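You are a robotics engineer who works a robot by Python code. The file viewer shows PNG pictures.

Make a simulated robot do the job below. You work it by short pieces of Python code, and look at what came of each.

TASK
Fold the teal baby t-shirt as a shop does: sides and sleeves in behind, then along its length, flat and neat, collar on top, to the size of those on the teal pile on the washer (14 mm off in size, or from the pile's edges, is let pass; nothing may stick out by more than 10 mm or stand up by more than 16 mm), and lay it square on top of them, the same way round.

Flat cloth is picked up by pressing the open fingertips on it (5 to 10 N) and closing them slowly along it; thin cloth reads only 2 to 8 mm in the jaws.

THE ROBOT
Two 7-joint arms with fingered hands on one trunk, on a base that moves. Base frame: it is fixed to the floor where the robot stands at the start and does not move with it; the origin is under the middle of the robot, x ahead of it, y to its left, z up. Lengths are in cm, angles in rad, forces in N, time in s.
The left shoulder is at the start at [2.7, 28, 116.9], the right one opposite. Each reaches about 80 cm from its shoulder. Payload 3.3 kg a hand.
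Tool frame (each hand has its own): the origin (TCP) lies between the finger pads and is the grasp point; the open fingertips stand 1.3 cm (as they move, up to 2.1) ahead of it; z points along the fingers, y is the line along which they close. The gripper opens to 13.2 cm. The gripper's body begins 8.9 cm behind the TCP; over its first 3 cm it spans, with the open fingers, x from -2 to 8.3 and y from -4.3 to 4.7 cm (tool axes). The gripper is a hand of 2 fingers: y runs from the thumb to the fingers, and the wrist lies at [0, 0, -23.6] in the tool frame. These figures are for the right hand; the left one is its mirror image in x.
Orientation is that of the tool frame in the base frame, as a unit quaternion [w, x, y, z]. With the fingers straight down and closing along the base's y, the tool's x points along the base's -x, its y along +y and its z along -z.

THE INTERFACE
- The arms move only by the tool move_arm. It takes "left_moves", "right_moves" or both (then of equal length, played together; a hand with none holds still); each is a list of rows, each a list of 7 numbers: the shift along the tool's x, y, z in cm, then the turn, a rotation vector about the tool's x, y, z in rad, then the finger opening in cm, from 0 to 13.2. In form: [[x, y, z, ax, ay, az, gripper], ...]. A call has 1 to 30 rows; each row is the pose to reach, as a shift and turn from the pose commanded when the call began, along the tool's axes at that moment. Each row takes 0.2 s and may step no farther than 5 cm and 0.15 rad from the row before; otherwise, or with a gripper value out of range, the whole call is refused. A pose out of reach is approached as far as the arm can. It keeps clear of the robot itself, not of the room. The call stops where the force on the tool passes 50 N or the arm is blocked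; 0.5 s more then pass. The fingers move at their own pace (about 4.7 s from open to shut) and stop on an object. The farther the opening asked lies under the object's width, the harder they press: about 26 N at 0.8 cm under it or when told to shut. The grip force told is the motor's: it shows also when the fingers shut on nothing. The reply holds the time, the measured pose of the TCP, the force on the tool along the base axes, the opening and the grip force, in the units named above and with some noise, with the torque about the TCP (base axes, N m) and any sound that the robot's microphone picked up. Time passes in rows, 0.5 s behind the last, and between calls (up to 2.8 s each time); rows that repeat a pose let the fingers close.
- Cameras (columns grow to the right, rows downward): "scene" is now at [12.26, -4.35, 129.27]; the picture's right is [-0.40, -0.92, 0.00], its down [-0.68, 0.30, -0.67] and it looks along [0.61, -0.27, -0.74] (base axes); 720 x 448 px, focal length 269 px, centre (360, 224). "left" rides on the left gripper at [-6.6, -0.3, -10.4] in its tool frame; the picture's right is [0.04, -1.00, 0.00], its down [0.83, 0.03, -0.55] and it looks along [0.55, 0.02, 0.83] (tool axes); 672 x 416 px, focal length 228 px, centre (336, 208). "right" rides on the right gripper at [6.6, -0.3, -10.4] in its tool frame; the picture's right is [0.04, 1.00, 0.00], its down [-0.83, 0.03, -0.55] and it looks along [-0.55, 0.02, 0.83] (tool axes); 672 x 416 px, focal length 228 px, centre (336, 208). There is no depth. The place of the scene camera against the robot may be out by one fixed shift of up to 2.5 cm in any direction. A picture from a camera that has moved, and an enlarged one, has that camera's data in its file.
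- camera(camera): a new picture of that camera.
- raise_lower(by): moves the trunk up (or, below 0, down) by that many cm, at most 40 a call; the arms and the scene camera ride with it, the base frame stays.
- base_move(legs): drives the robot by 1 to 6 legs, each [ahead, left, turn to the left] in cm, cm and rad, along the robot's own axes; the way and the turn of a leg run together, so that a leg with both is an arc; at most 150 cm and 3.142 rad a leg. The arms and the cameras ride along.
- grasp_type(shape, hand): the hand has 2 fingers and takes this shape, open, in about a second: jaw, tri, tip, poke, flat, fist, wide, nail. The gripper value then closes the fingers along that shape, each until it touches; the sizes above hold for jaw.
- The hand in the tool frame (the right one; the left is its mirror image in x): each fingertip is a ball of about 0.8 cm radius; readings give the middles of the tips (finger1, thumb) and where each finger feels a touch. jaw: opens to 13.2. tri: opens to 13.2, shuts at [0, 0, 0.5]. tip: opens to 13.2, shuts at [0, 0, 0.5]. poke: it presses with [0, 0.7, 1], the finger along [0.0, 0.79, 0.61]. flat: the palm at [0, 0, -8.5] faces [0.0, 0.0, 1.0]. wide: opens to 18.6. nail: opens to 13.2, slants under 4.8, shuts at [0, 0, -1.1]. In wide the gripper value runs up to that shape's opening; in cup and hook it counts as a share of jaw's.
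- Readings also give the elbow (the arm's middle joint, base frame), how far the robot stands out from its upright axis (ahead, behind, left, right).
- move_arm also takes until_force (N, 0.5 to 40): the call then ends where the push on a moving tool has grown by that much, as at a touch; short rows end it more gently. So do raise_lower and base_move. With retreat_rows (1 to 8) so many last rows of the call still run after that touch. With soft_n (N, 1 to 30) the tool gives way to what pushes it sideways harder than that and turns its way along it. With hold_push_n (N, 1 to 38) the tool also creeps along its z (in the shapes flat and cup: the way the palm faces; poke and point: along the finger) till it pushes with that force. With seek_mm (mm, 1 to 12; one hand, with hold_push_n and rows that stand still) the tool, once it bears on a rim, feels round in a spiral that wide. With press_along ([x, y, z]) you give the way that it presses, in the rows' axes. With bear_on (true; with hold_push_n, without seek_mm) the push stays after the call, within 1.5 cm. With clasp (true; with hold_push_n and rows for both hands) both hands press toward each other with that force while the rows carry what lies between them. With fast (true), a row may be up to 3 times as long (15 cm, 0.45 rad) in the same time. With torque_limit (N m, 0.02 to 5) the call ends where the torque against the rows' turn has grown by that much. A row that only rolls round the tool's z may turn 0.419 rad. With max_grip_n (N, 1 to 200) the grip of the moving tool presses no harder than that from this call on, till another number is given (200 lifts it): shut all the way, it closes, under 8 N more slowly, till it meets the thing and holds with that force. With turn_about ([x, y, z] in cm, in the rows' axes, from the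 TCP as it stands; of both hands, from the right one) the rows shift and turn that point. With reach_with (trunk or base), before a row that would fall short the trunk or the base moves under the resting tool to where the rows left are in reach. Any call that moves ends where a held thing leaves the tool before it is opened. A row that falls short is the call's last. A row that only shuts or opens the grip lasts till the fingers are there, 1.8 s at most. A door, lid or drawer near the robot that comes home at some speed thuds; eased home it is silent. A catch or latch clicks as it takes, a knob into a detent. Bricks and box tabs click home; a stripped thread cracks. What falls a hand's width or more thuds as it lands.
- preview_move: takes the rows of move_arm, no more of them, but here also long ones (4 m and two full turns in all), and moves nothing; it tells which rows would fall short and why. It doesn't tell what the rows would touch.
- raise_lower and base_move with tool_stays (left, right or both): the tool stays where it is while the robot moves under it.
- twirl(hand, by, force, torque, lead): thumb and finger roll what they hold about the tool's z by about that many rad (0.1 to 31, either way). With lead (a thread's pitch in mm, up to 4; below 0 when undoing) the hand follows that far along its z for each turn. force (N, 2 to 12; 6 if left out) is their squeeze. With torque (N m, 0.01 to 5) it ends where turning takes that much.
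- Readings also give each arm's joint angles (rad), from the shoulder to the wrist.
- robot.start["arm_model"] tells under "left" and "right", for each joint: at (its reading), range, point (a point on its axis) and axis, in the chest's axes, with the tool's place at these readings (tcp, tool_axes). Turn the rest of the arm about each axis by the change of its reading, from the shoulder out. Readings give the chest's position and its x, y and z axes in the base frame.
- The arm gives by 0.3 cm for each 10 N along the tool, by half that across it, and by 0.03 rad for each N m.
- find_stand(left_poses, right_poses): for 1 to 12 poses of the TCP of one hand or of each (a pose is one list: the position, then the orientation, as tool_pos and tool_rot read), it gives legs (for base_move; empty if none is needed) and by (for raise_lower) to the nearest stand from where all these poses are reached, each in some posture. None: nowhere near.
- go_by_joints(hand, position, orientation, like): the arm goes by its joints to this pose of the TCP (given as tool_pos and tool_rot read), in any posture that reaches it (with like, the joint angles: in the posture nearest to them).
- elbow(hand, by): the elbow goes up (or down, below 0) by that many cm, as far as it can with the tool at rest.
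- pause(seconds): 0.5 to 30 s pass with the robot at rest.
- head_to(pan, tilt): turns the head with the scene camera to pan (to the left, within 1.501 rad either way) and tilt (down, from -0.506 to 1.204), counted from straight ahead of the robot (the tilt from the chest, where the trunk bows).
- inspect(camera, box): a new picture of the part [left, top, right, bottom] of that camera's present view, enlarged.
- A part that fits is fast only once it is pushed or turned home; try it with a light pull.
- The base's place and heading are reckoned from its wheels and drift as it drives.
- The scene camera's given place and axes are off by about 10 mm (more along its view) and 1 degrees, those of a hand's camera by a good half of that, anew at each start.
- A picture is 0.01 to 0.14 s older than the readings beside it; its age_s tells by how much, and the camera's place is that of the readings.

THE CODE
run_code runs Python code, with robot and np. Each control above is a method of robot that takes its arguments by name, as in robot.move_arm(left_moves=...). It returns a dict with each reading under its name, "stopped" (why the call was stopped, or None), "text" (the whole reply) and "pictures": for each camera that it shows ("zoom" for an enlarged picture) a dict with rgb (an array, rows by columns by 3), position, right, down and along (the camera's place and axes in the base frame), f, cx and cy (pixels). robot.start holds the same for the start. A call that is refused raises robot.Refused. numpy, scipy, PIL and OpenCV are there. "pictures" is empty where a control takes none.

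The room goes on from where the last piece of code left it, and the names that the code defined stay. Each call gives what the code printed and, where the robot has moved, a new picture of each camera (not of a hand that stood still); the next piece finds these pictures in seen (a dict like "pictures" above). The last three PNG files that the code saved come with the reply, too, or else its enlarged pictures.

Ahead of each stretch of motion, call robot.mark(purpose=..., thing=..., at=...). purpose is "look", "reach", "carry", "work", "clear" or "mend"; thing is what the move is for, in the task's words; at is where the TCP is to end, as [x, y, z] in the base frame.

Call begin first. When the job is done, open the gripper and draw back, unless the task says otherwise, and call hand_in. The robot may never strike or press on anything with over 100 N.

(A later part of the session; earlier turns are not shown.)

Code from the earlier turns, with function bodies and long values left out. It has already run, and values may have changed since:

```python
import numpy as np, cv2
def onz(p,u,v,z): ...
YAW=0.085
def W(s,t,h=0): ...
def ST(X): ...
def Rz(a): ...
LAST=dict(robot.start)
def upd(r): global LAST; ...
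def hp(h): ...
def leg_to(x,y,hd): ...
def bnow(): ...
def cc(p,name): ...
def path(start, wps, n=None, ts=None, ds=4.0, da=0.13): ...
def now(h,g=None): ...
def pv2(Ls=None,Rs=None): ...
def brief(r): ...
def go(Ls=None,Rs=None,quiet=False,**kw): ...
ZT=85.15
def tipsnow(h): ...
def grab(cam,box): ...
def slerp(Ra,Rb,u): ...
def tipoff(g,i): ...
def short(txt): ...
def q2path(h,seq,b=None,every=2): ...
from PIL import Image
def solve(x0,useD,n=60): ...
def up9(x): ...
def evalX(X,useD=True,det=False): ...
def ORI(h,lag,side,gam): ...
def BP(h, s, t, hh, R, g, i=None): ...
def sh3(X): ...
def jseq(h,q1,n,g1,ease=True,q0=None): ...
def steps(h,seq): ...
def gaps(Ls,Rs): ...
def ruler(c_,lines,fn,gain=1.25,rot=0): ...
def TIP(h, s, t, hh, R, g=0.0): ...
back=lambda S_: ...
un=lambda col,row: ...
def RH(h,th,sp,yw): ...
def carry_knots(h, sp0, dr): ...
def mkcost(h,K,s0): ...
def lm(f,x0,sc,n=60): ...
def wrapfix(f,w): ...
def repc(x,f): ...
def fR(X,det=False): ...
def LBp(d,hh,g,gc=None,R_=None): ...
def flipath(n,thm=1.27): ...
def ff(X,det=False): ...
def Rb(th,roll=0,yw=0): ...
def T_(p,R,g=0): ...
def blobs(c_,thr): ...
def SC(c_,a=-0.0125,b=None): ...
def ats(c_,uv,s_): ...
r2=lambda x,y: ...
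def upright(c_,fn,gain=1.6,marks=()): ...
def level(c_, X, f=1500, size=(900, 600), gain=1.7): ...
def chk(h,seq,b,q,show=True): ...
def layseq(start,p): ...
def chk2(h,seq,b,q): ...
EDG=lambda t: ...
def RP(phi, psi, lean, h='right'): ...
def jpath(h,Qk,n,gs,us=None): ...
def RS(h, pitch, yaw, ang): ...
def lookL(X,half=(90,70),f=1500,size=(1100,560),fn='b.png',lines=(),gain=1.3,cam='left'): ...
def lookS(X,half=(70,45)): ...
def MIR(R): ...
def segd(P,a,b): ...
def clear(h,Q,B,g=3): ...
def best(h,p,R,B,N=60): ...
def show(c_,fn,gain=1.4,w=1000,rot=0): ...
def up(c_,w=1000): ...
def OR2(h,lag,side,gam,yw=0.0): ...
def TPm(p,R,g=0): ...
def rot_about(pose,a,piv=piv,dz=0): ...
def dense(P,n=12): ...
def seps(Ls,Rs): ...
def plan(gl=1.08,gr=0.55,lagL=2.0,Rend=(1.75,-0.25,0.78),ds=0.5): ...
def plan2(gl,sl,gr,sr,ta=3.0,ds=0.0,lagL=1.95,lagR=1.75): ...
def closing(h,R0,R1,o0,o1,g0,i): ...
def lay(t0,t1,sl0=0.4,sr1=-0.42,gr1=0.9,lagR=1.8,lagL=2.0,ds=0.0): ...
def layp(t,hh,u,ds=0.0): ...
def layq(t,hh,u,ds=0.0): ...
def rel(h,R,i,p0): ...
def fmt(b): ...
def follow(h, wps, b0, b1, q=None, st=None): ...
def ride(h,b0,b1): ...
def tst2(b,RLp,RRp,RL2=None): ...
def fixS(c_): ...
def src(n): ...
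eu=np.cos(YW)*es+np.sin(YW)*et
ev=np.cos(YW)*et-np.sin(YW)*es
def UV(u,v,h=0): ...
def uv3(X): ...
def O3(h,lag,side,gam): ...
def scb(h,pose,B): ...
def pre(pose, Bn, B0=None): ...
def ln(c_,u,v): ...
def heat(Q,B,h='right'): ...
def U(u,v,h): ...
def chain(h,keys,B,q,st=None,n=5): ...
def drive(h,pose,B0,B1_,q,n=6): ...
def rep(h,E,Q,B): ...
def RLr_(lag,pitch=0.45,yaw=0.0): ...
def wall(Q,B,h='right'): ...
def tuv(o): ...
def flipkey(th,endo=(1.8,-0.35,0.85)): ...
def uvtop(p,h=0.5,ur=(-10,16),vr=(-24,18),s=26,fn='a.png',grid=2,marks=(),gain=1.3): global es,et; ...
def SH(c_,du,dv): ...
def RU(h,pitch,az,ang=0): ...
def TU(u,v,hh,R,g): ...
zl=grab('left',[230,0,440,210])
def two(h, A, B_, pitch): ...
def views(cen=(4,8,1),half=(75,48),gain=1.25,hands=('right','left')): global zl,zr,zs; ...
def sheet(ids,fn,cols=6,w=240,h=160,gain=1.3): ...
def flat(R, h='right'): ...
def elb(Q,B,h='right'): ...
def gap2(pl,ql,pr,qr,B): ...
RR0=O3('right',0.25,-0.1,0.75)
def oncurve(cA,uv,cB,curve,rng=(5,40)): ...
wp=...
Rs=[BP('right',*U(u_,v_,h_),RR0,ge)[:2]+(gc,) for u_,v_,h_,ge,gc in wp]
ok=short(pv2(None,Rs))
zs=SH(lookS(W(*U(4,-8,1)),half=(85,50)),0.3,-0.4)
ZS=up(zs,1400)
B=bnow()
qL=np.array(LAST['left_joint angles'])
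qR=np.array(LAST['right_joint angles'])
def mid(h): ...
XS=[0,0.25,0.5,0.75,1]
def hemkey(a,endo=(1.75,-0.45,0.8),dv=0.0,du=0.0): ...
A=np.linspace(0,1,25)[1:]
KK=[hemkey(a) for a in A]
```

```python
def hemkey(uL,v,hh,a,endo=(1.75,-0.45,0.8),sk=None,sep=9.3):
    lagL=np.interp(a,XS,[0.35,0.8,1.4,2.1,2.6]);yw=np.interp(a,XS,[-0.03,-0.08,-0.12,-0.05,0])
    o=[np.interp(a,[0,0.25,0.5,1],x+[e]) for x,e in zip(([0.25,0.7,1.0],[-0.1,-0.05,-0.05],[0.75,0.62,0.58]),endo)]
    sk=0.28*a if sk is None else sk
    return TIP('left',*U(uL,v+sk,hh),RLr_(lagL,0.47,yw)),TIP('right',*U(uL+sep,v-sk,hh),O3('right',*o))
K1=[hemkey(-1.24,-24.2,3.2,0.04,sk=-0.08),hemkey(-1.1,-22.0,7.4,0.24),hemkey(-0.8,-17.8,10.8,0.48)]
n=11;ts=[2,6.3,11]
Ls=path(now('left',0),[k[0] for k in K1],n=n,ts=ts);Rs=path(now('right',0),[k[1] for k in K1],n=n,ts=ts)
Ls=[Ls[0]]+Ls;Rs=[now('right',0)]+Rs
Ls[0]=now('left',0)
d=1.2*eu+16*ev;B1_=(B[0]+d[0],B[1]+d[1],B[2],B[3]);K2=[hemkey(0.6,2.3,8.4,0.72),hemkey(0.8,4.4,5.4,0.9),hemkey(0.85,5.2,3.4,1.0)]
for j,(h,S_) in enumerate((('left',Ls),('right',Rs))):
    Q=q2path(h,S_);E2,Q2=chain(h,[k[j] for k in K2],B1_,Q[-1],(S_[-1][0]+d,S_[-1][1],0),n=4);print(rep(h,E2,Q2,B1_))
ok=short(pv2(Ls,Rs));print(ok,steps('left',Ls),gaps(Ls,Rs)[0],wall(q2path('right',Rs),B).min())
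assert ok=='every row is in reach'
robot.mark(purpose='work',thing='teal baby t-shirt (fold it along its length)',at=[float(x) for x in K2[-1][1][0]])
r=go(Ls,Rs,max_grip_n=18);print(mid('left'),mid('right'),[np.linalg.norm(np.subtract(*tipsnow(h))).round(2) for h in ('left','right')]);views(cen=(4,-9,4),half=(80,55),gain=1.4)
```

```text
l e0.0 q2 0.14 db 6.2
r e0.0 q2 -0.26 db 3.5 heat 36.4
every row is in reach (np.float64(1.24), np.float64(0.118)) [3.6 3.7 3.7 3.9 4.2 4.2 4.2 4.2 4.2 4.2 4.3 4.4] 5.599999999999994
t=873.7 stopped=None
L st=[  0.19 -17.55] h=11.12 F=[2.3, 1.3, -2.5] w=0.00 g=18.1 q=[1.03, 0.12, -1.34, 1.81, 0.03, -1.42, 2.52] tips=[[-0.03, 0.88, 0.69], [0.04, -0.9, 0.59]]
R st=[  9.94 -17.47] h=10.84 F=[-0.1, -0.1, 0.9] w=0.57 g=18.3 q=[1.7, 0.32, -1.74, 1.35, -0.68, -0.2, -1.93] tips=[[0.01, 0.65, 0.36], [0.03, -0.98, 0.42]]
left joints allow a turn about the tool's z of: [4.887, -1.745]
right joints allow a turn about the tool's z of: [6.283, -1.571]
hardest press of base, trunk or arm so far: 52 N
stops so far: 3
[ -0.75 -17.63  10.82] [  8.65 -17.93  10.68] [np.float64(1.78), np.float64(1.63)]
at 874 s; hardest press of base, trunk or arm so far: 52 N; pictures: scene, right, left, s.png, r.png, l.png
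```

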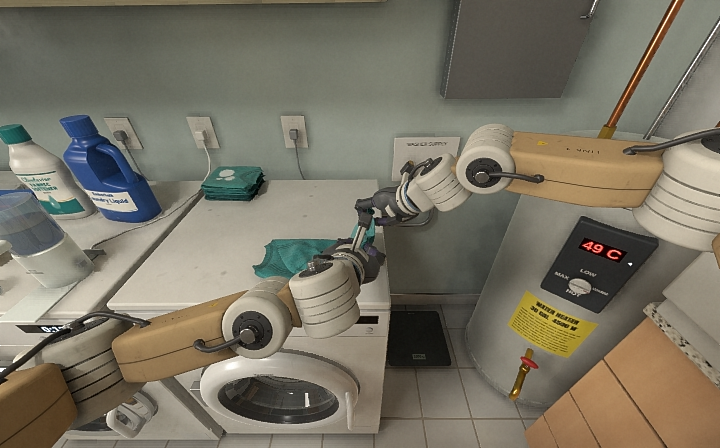

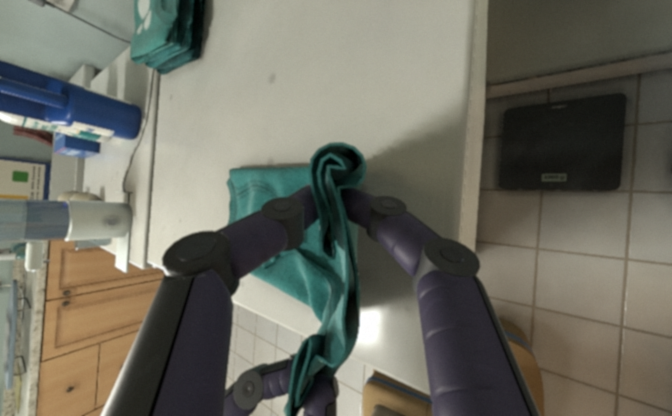

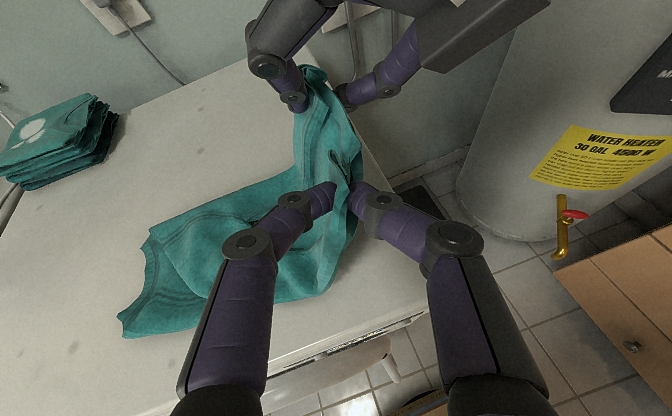

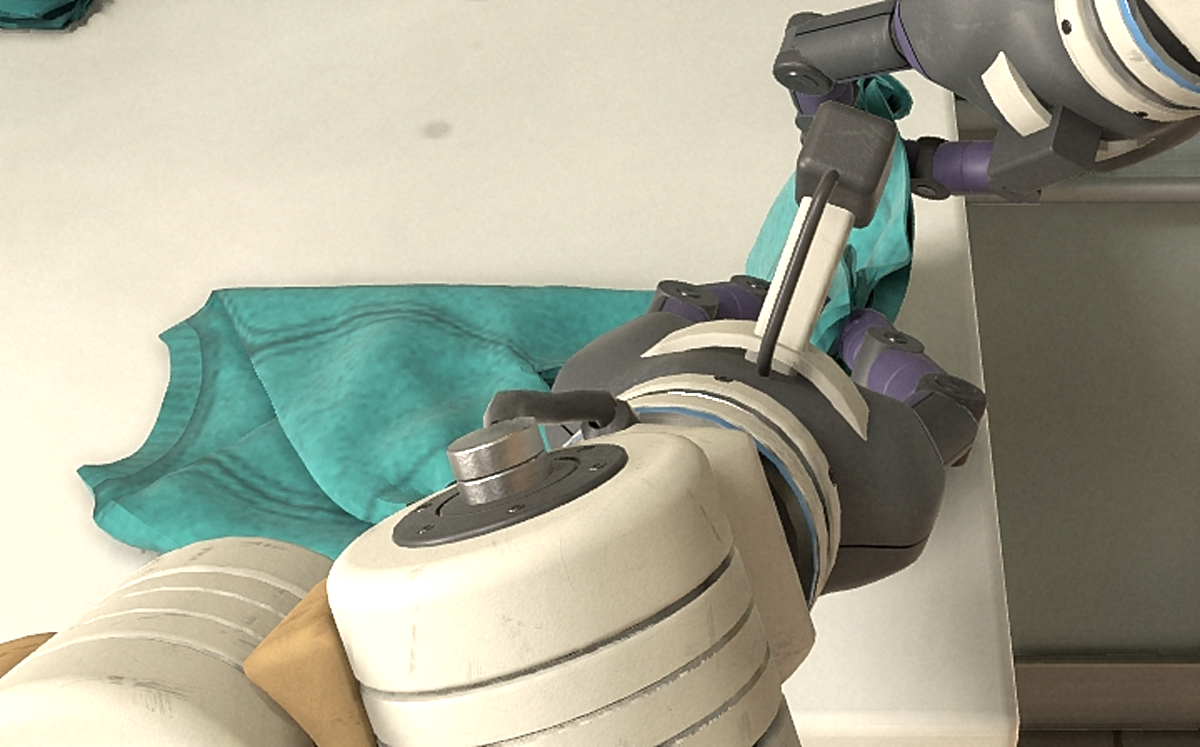

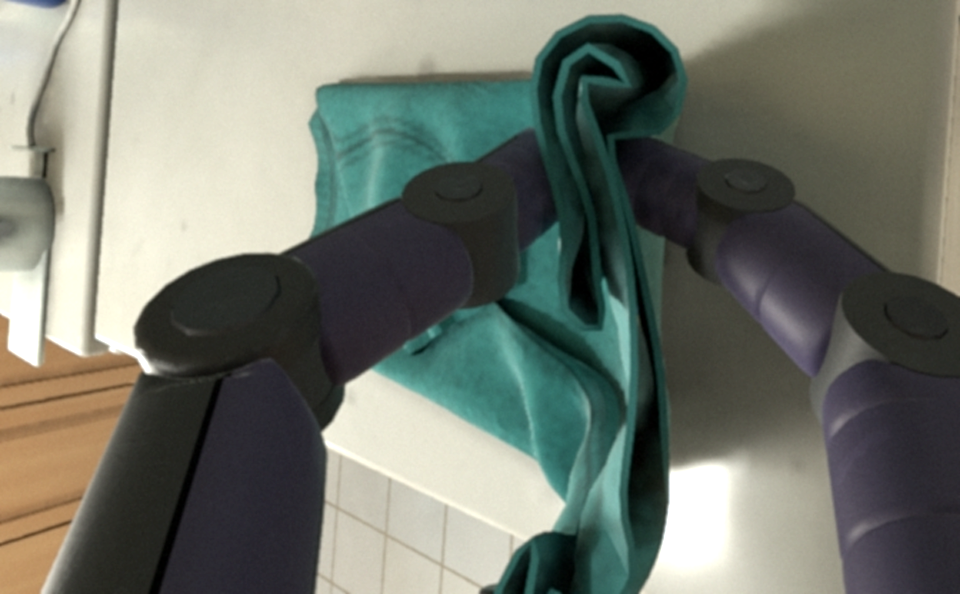

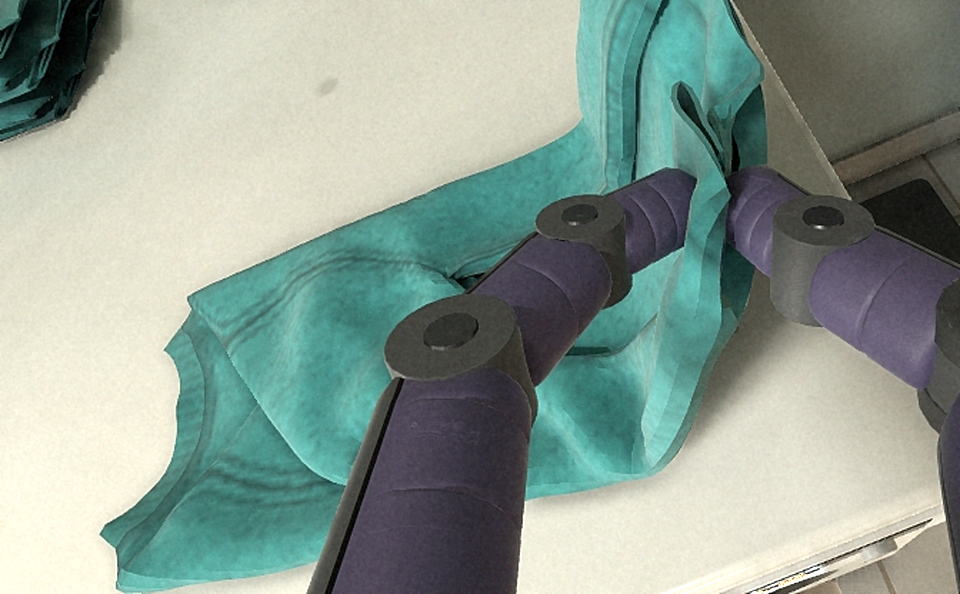

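```python
x0,y0,h0=LAST['robot x, y, heading'];leg=leg_to(x0+d[0],y0+d[1],h0)
r=upd(robot.base_move(legs=[leg]));brief(r);print(bnow(),mid('left'),mid('right'))
views(cen=(5,-1,3),half=(70,50),gain=1.4)
fr=cc(robot.camera(camera='right')['pictures']['right'],'right');uvtop(fr,h=0.6,ur=(-8,16),vr=(-16,12),s=34,fn='r.png',grid=2)
```

```text
t=875.7 stopped=None
L st=[ 0.05 -1.35] h=11.14 F=[1.9, 0.9, -2.3] w=0.00 g=17.8 q=[1.03, 0.12, -1.34, 1.8, 0.03, -1.42, 2.52] tips=[[-0.03, 0.88, 0.69], [0.04, -0.9, 0.59]]
R st=[ 9.8  -1.21] h=10.80 F=[-0.1, 0.1, 0.8] w=0.57 g=18.2 q=[1.7, 0.32, -1.74, 1.35, -0.68, -0.2, -1.94] tips=[[0.01, 0.65, 0.36], [0.03, -0.98, 0.42]]
hardest press of base, trunk or arm so far: 52 N
stops so far: 3
(-5.33, -28.09, 0.247, 0.14000000000000057) [ 0.48 -1.47 10.84] [ 9.89 -1.72 10.64]
at 876 s; hardest press of base, trunk or arm so far: 52 N; pictures: scene, right, left, s.png, l.png, r.png
```

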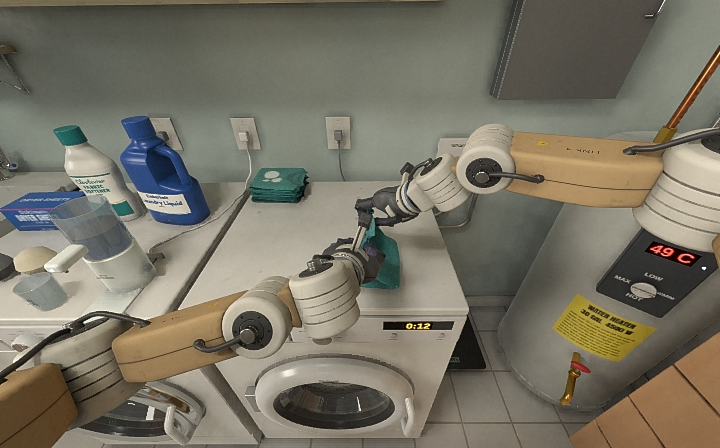

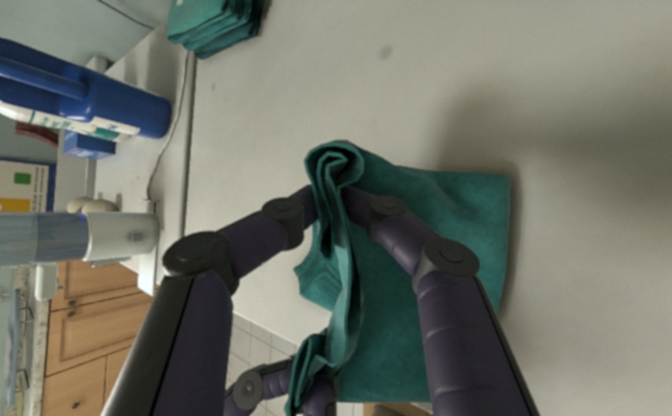

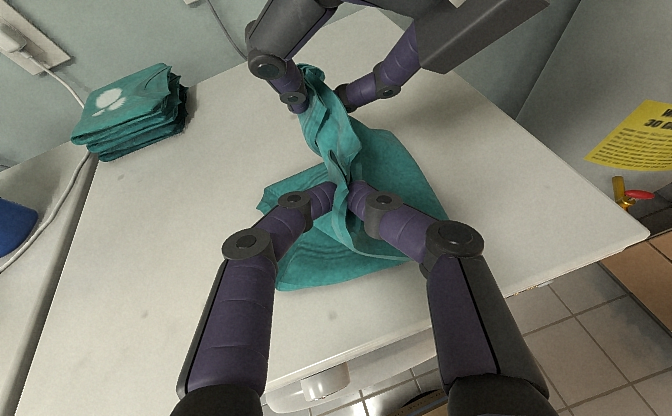

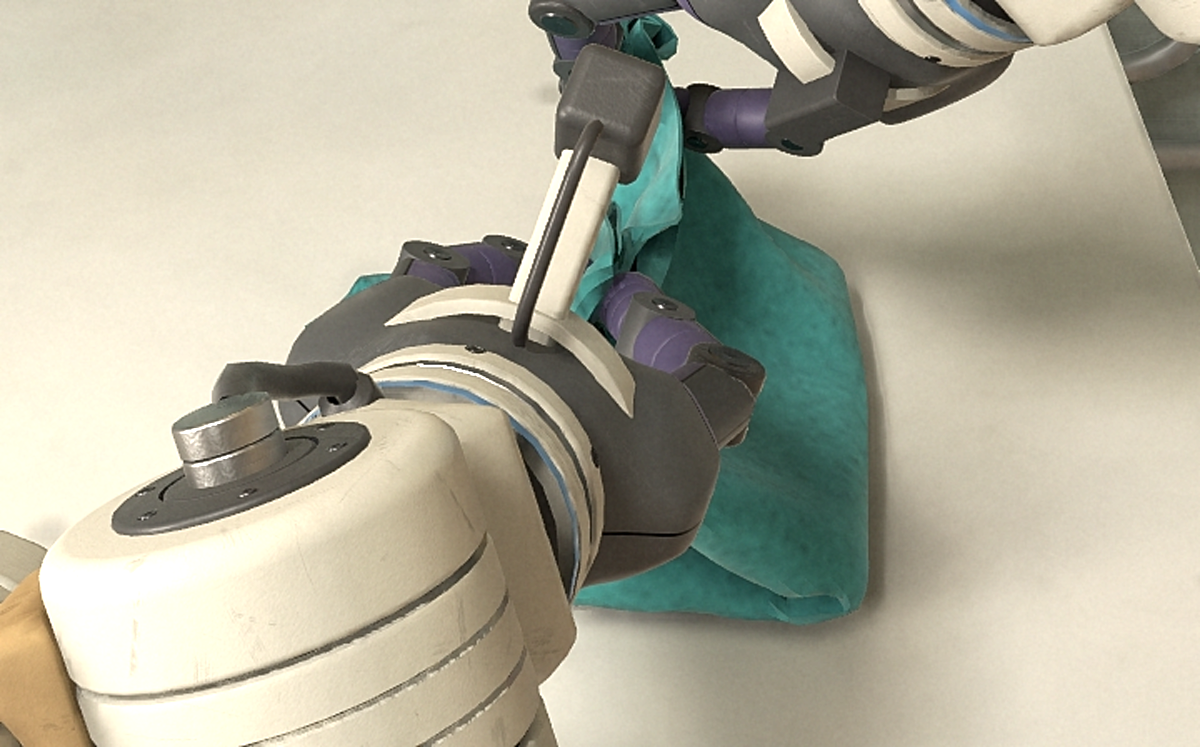

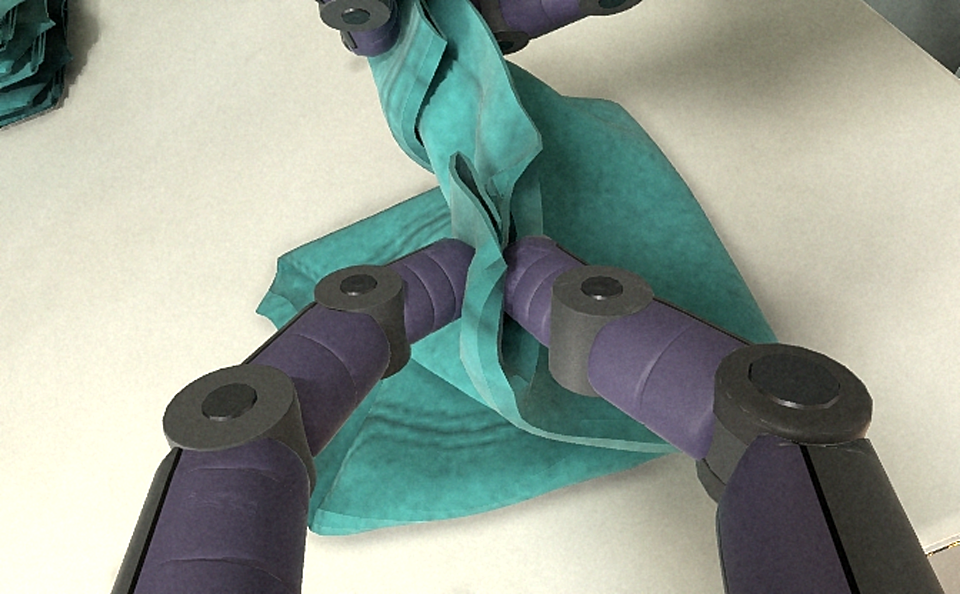

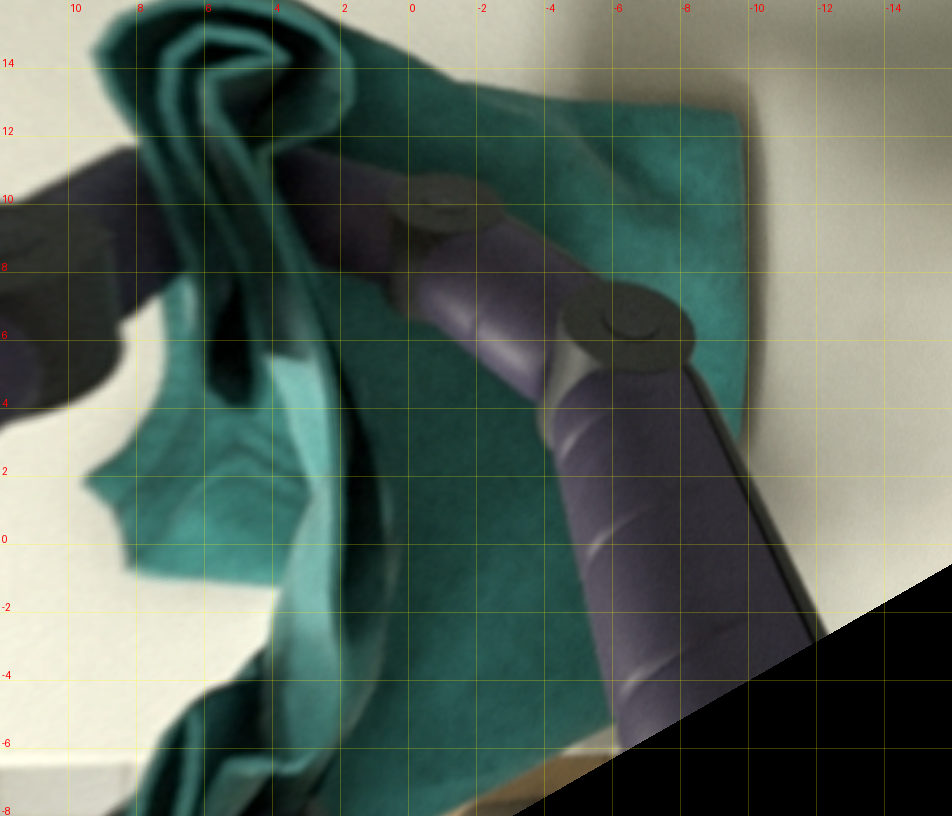

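```python
ZL=up(zl,960);print('far neck',uv3(onz(ZL,257,312,ZT+0.6)),'far sh',uv3(onz(ZL,278,257,ZT+1.2)),'near sh',uv3(onz(ZL,309,531,ZT+1.0)),'near neck',uv3(onz(fr,294,268,ZT+1.2)))
B=bnow()
K2=[hemkey(0.7,2.2,8.4,0.7),hemkey(0.85,4.3,5.6,0.88)]
Ls=path(now('left',0),[k[0] for k in K2],n=9,ts=[5,9]);Rs=path(now('right',0),[k[1] for k in K2],n=9,ts=[5,9])
ok=short(pv2(Ls,Rs));print(ok,steps('left',Ls),gaps(Ls,Rs)[0],q2path('right',Rs)[:,1].min())
assert ok=='every row is in reach'
r=go(Ls,Rs);print(mid('left'),mid('right'));views(cen=(5,1,2),half=(70,50),gain=1.4)
fr=cc(robot.camera(camera='right')['pictures']['right'],'right');uvtop(fr,h=1.5,ur=(-8,16),vr=(-14,14),s=34,fn='r.png',grid=2)
```

```text
far neck [10.35  8.46  0.6 ] far sh [12.31  6.82  1.2 ] near sh [0.17 7.64 1.  ] near neck [2.23 8.93 1.2 ]
every row is in reach (np.float64(0.96), np.float64(0.126)) [4.3 4.1 3.7 3.2 2.8 2.5 2.2 1.8 1.5] -0.15678779228426484
t=878.4 stopped=None
L st=[-0.08  4.62] h=5.86 F=[1.9, 0.9, -2.1] w=0.00 g=18.0 q=[0.76, 0.11, -1.37, 1.75, 1.04, -1.22, 2.56] tips=[[0.04, 0.89, 0.72], [0.0, -0.77, 0.5]]
R st=[9.6  4.64] h=5.85 F=[0.0, -0.1, 0.6] w=0.55 g=18.1 q=[1.72, -0.15, -2.0, 1.01, -0.78, -0.3, -2.22] tips=[[0.01, 0.65, 0.36], [0.03, -0.98, 0.42]]
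left joints allow a turn about the tool's z of: [6.283, -0.873]
right joints allow a turn about the tool's z of: [4.887, -1.047]
hardest press of base, trunk or arm so far: 52 N
stops so far: 3
[0.83 4.58 5.54] [10.17  4.06  5.59]
at 879 s; hardest press of base, trunk or arm so far: 52 N; pictures: scene, right, left, s.png, l.png, r.png
```

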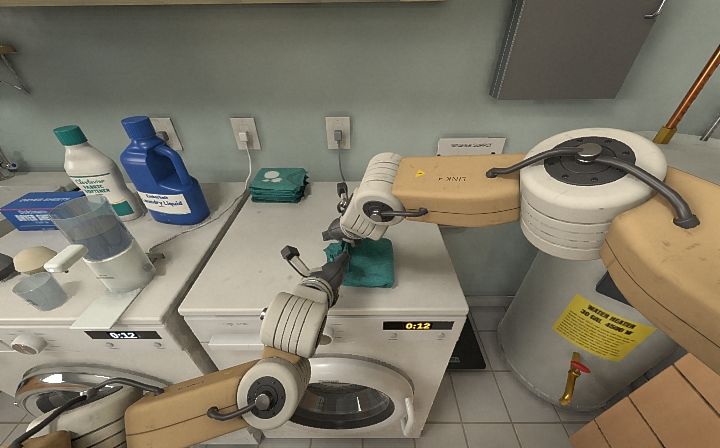

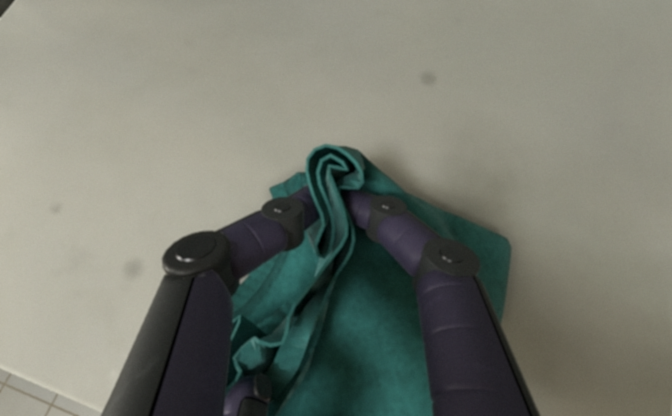

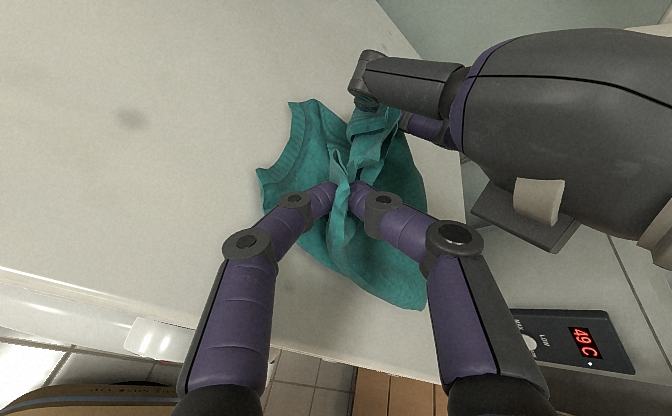

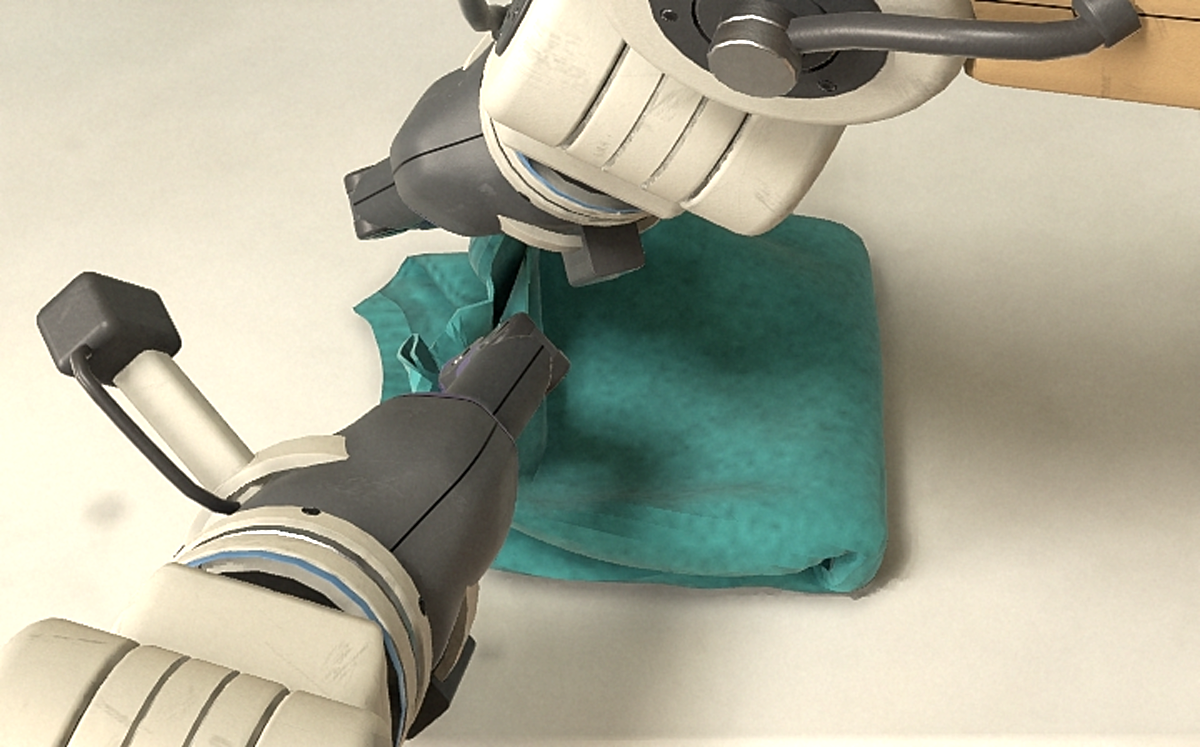

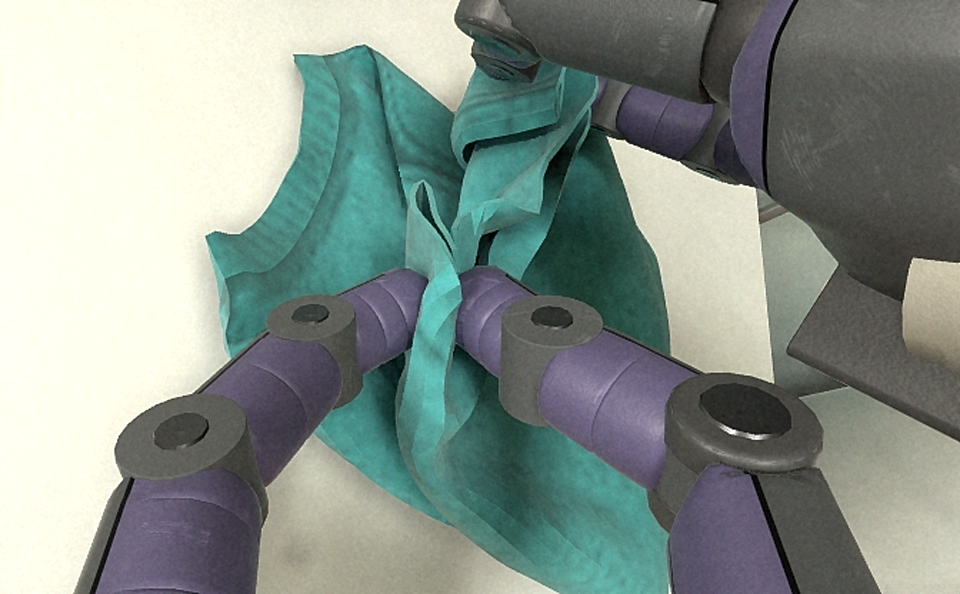

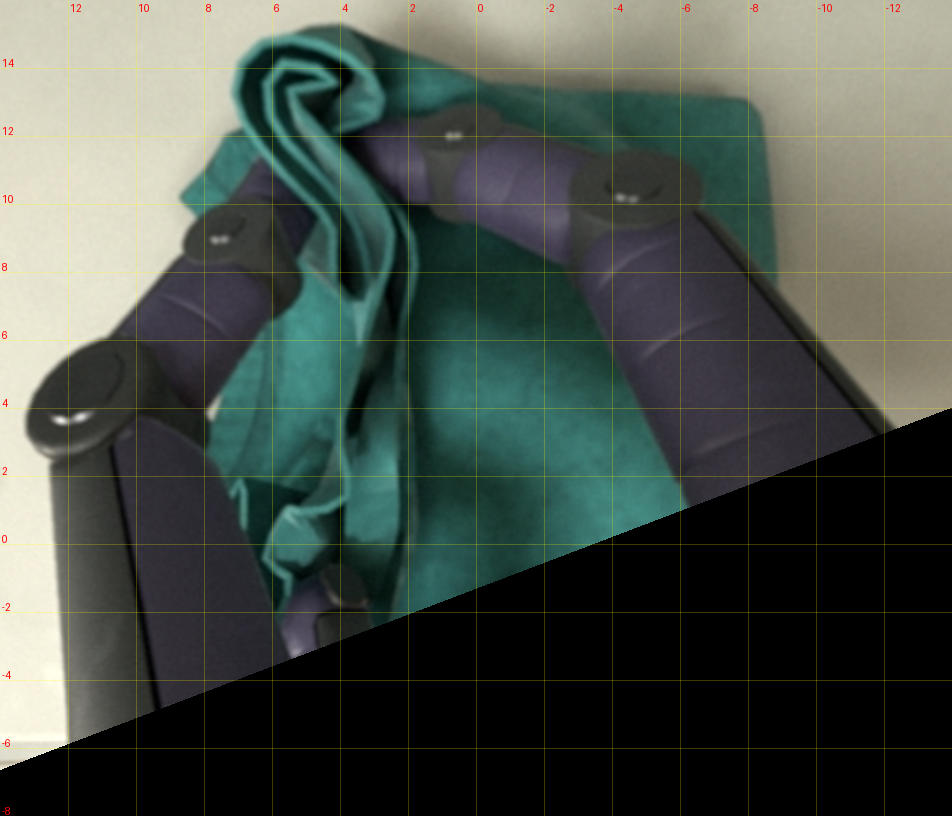

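```python
RLe=hp('left')[1];RRe=hp('right')[1];RLf=RLr_(1.62,0.6,0.0);RRm_=O3('right',1.68,-0.42,0.78);RRf=O3('right',1.45,-0.42,0.7)
print([uv3(t) for t in tipsnow('left')],[uv3(t) for t in tipsnow('right')])
wl=[(1.15,4.45,5.2,0.1,0,0),(1.1,4.8,4.3,0.1,0,0.03),(1.05,5.05,3.6,0.1,0,0.12),(1.05,5.15,3.2,0.5,1.4,0.28),(1.05,5.2,2.9,1.1,1.9,0.45),(1.05,5.3,2.6,1.6,2.2,0.62),(1.05,5.6,2.3,2.1,2.4,0.8),(1.05,6.1,2.1,2.4,2.4,0.94),(1.05,6.6,2.05,2.4,2.4,1),(1.05,7.0,2.2,2.4,2.4,1),(0.8,7.0,3.6,2.4,2.4,1),(0.2,6.0,5.8,2.4,2.4,1)]
wr=[(10.4,3.7,5.0,0.1,0),(10.35,4.15,4.2,0.1,0),(10.3,4.45,3.5,0.1,0),(10.3,4.55,3.2,0.5,1.4),(10.3,4.7,2.95,1.1,1.9),(10.3,4.9,2.65,1.6,2.2),(10.3,5.2,2.35,2.1,2.4),(10.3,5.65,2.15,2.4,2.4),(10.3,6.15,2.1,2.4,2.4),(10.3,6.55,2.25,2.4,2.4),(10.3,6.5,3.6,2.4,2.4),(10.3,5.2,5.8,2.4,2.4)]
Ls=[BP('left',*U(u_,v_,h_),slerp(RLe,RLf,a_),ge,1)[:2]+(gc,) for u_,v_,h_,ge,gc,a_ in wl]
Rs=[BP('right',*U(u_,v_,h_),slerp(RRe,RRm_,(i+1)/3) if i<3 else slerp(RRm_,RRf,min(1,(i-2)/5)),ge,0)[:2]+(gc,) for i,(u_,v_,h_,ge,gc) in enumerate(wr)]
print([uv3(p+R@tipoff(w[3],0)).tolist() for (p,R,g),w in zip(Ls,wl)]);print([uv3(p+R@tipoff(w[3],1)).tolist() for (p,R,g),w in zip(Rs,wr)])
ok=short(pv2(Ls,Rs));print(ok,steps('left',Ls),gaps(Ls,Rs),q2path('right',Rs)[:,1].min())
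```

```text
[array([0.73, 5.16, 4.95]), array([0.94, 3.99, 6.12])] [array([10.43,  3.29,  5.6 ]), array([9.91, 4.83, 5.57])]
[[0.75, 5.7, 4.12], [0.71, 6.08, 3.25], [0.69, 6.4, 2.62], [0.69, 6.95, 2.18], [0.72, 7.67, 1.86], [0.83, 8.36, 1.7], [1.01, 9.25, 1.68], [1.2, 10.08, 1.78], [1.28, 10.59, 1.89], [1.28, 10.99, 2.04], [1.03, 10.99, 3.44], [0.43, 9.99, 5.64]]
[[9.78, 5.28, 4.95], [9.69, 5.71, 4.09], [9.61, 5.99, 3.33], [9.44, 6.46, 3.08], [9.19, 7.16, 2.91], [8.99, 7.82, 2.73], [8.79, 8.57, 2.6], [8.67, 9.28, 2.59], [8.67, 9.78, 2.54], [8.67, 10.18, 2.69], [8.67, 10.13, 4.04], [8.67, 8.83, 6.24]]
every row is in reach (np.float64(2.49), np.float64(0.133)) (array([1.7, 1.6, 1.5, 1.6, 1.8, 2. , 2.1, 1.8, 1.5, 1.4, 1.6, 2. ]), {'left': array([3.2, 2.3, 1.7, 1. , 0.8, 0.7, 0.7, 0.9, 1. , 1.1, 2.5, 4.7]), 'right': array([4. , 3.2, 2.4, 2.1, 2. , 1.7, 1.4, 1.2, 1.2, 1.3, 2.7, 4.9])}) -0.24683803140112826
at 879 s; hardest press of base, trunk or arm so far: 52 N; pictures: scene
```

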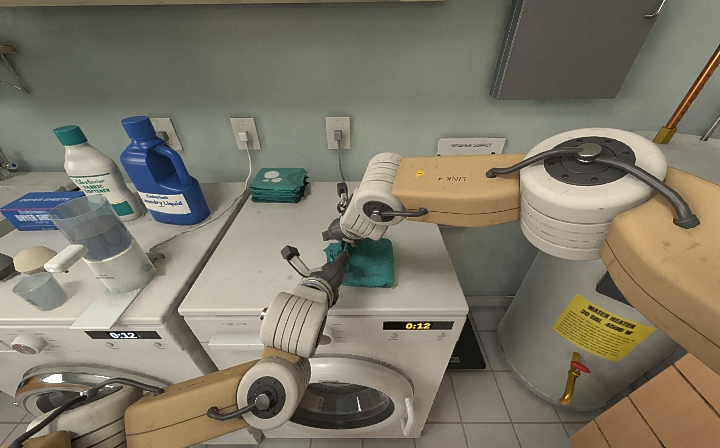

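```python
r=go(Ls[:3],Rs[:3]);print(mid('left'),mid('right'));views(cen=(5,1,2),half=(70,50),gain=1.4)
fr=cc(robot.camera(camera='right')['pictures']['right'],'right');uvtop(fr,h=2.0,ur=(-8,16),vr=(-14,14),s=34,fn='r.png',grid=2)
```

```text
t=879.8 stopped=None
L st=[-0.17  5.85] h=3.29 F=[2.0, 1.1, -2.3] w=0.00 g=18.3 q=[0.68, 0.16, -1.3, 1.75, 0.88, -1.16, 2.58] tips=[[0.04, 0.89, 0.72], [0.0, -0.77, 0.5]]
R st=[9.19 5.9 ] h=3.81 F=[0.3, 0.1, 0.4] w=0.55 g=18.0 q=[1.68, -0.24, -2.07, 0.92, -0.75, -0.3, -2.3] tips=[[0.01, 0.65, 0.36], [0.03, -0.98, 0.42]]
left joints allow a turn about the tool's z of: [5.934, -0.873]
right joints allow a turn about the tool's z of: [4.538, -0.524]
hardest press of base, trunk or arm so far: 52 N
stops so far: 3
[0.84 5.82 2.96] [9.87 5.34 3.53]
at 880 s; hardest press of base, trunk or arm so far: 52 N; pictures: scene, right, left, s.png, l.png, r.png
```

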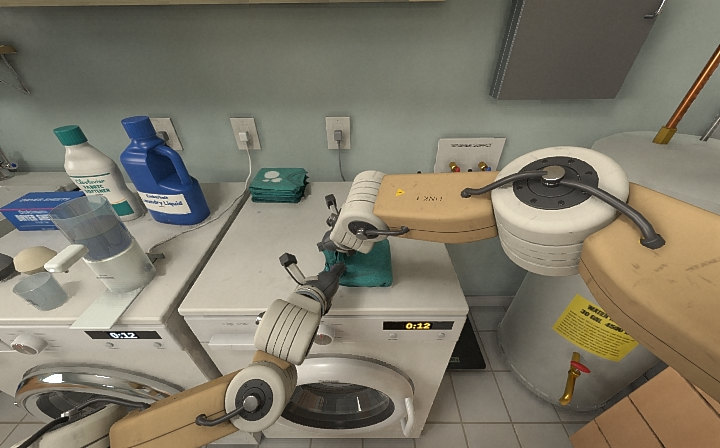

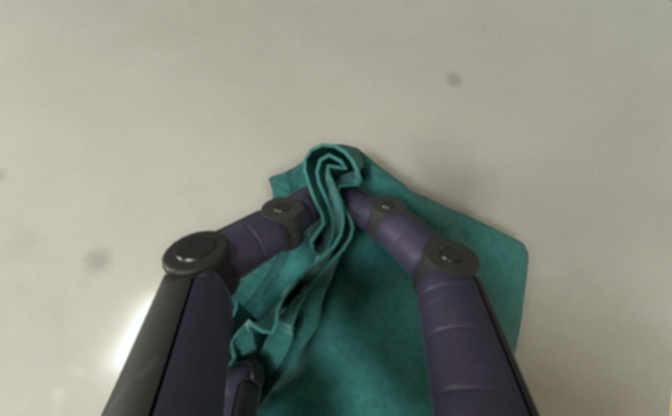

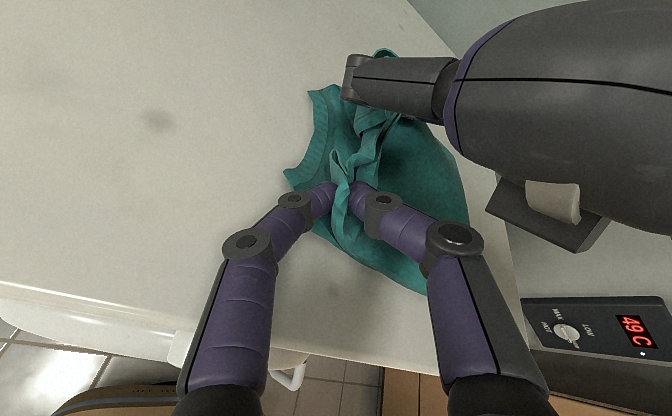

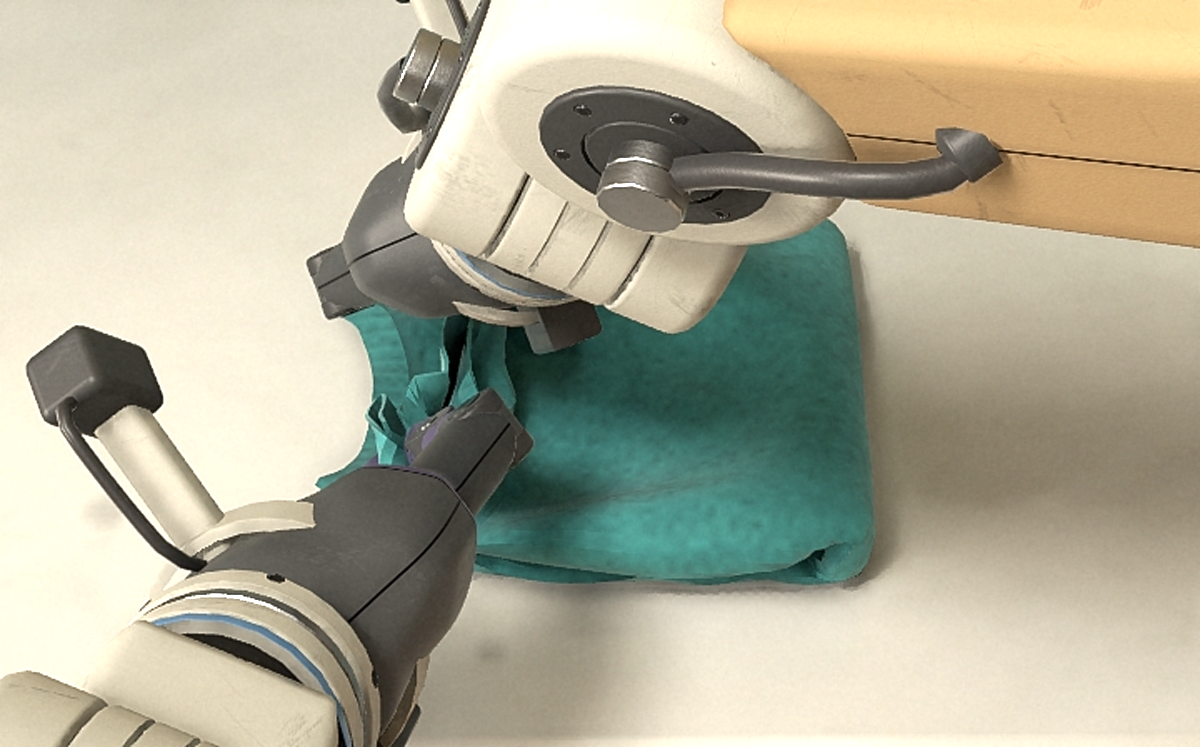

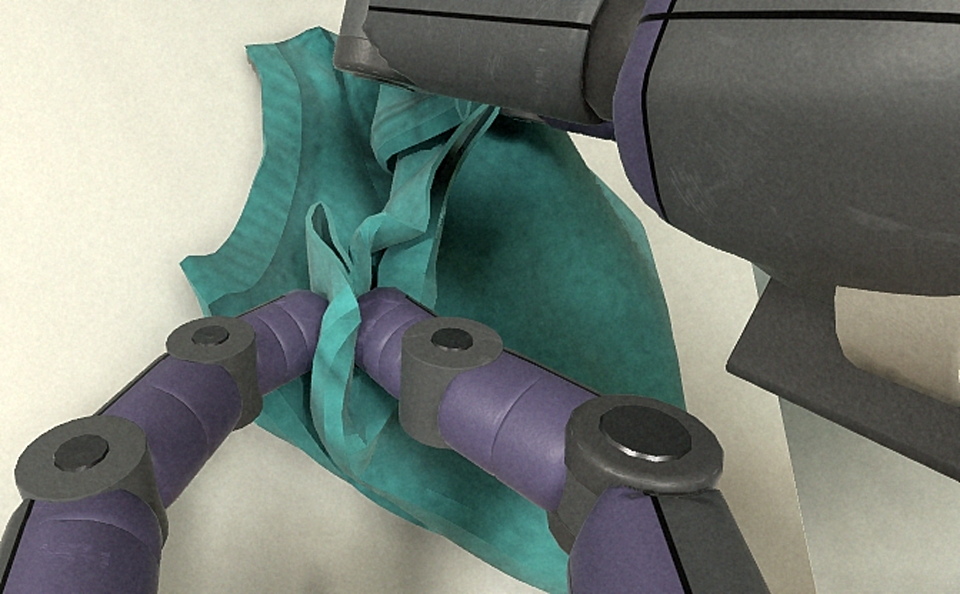

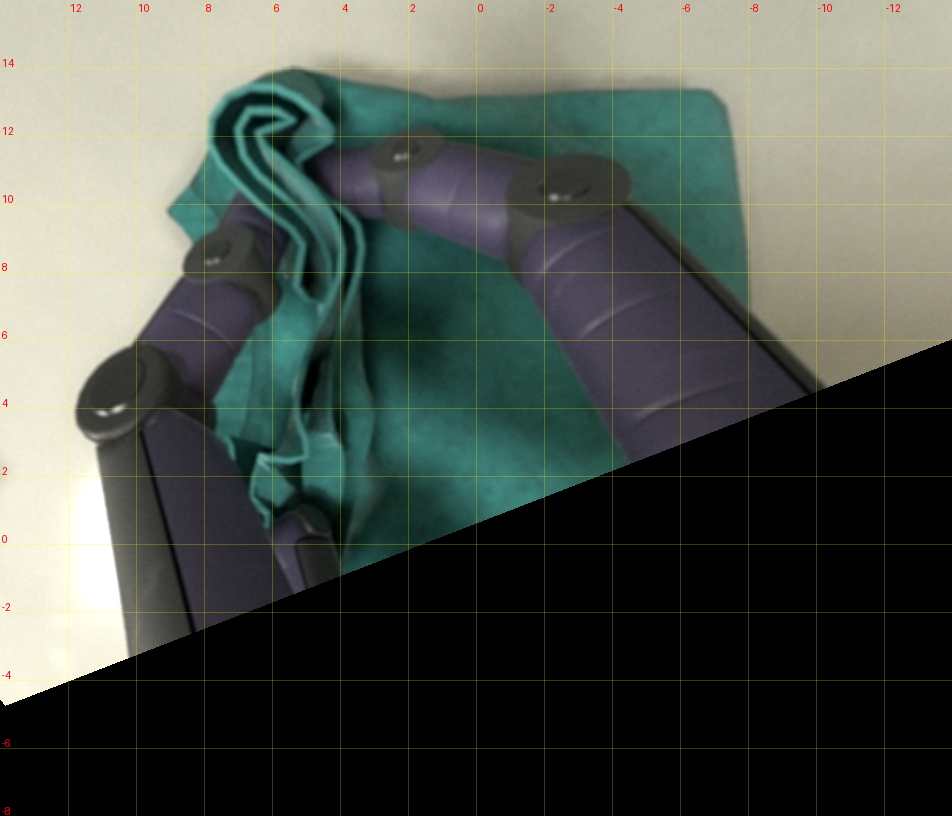

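```python
z1=up(grab('left',[320,130,420,260]),760);Image.fromarray(np.clip(z1['rgb']*1.8,0,255).astype('u1')).save('l.png')
z2=up(grab('right',[215,230,365,416]),760);Image.fromarray(np.clip(z2['rgb']*2.0,0,255).astype('u1')).save('r.png')
z3=up(SH(lookS(W(*U(3,4.5,3.5)),half=(18,16)),0.15,-0.8),900);Image.fromarray(np.clip(z3['rgb']*1.6,0,255).astype('u1')).save('s.png')
```

```text
at 880 s; hardest press of base, trunk or arm so far: 52 N; pictures: l.png, r.png, s.png
```

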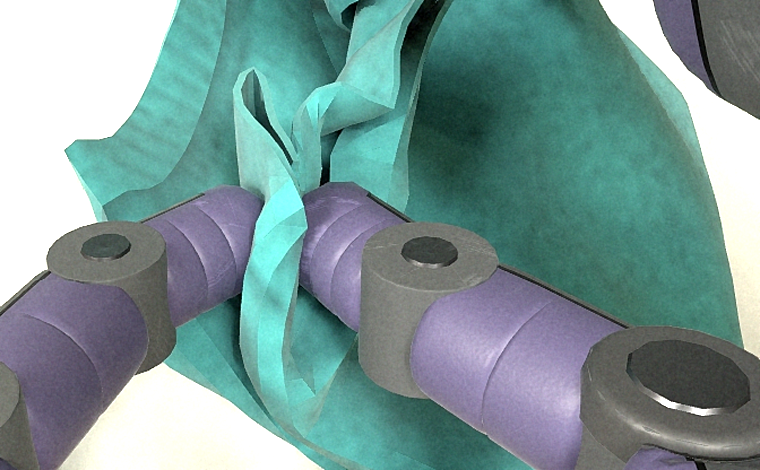

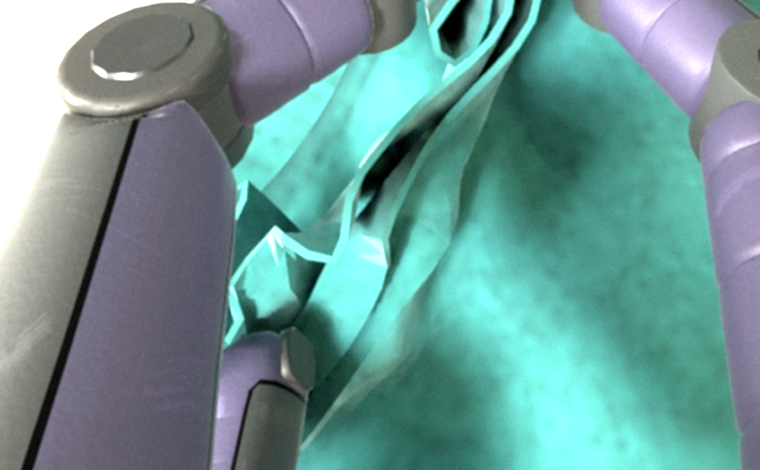

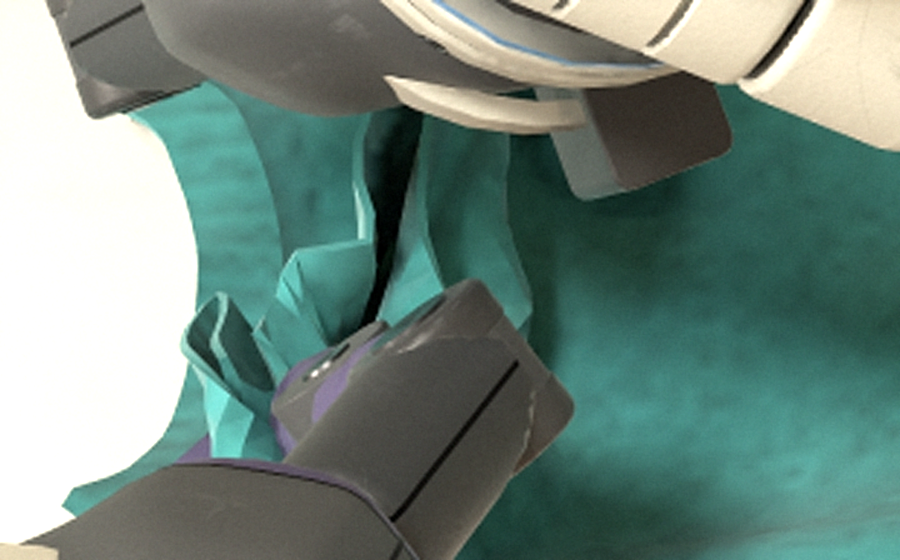

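```python
robot.mark(purpose='clear',thing='teal baby t-shirt (hem)',at=[float(x) for x in Rs[-1][0]])
r=go(Ls[3:],Rs[3:]);print(mid('left'),mid('right'));views(cen=(5,1,2),half=(70,50),gain=1.4)
fr=cc(robot.camera(camera='right')['pictures']['right'],'right');uvtop(fr,h=2.0,ur=(-8,16),vr=(-14,14),s=34,fn='r.png',grid=2)
```

```text
t=882.7 stopped=None
L st=[-0.7   7.94] h=6.02 F=[1.8, 0.9, -1.7] w=2.41 g=0.1 q=[0.78, 0.25, -1.18, 1.88, 0.44, -1.42, 2.28] tips=[[0.03, 2.03, 0.56], [-0.05, -2.14, 0.51]]
R st=[8.61 7.52] h=6.35 F=[-0.1, 0.1, 0.5] w=2.41 g=0.2 q=[1.71, -0.13, -1.98, 1.02, -0.67, -0.26, -2.24] tips=[[-0.01, 1.98, 0.45], [0.02, -2.09, 0.53]]
left joints allow a turn about the tool's z of: [6.283, -1.92]
right joints allow a turn about the tool's z of: [4.363, -1.222]
hardest press of base, trunk or arm so far: 52 N
stops so far: 3
[0.42 7.88 5.73] [9.5  6.99 6.02]
at 883 s; hardest press of base, trunk or arm so far: 52 N; pictures: scene, right, left, s.png, l.png, r.png
```

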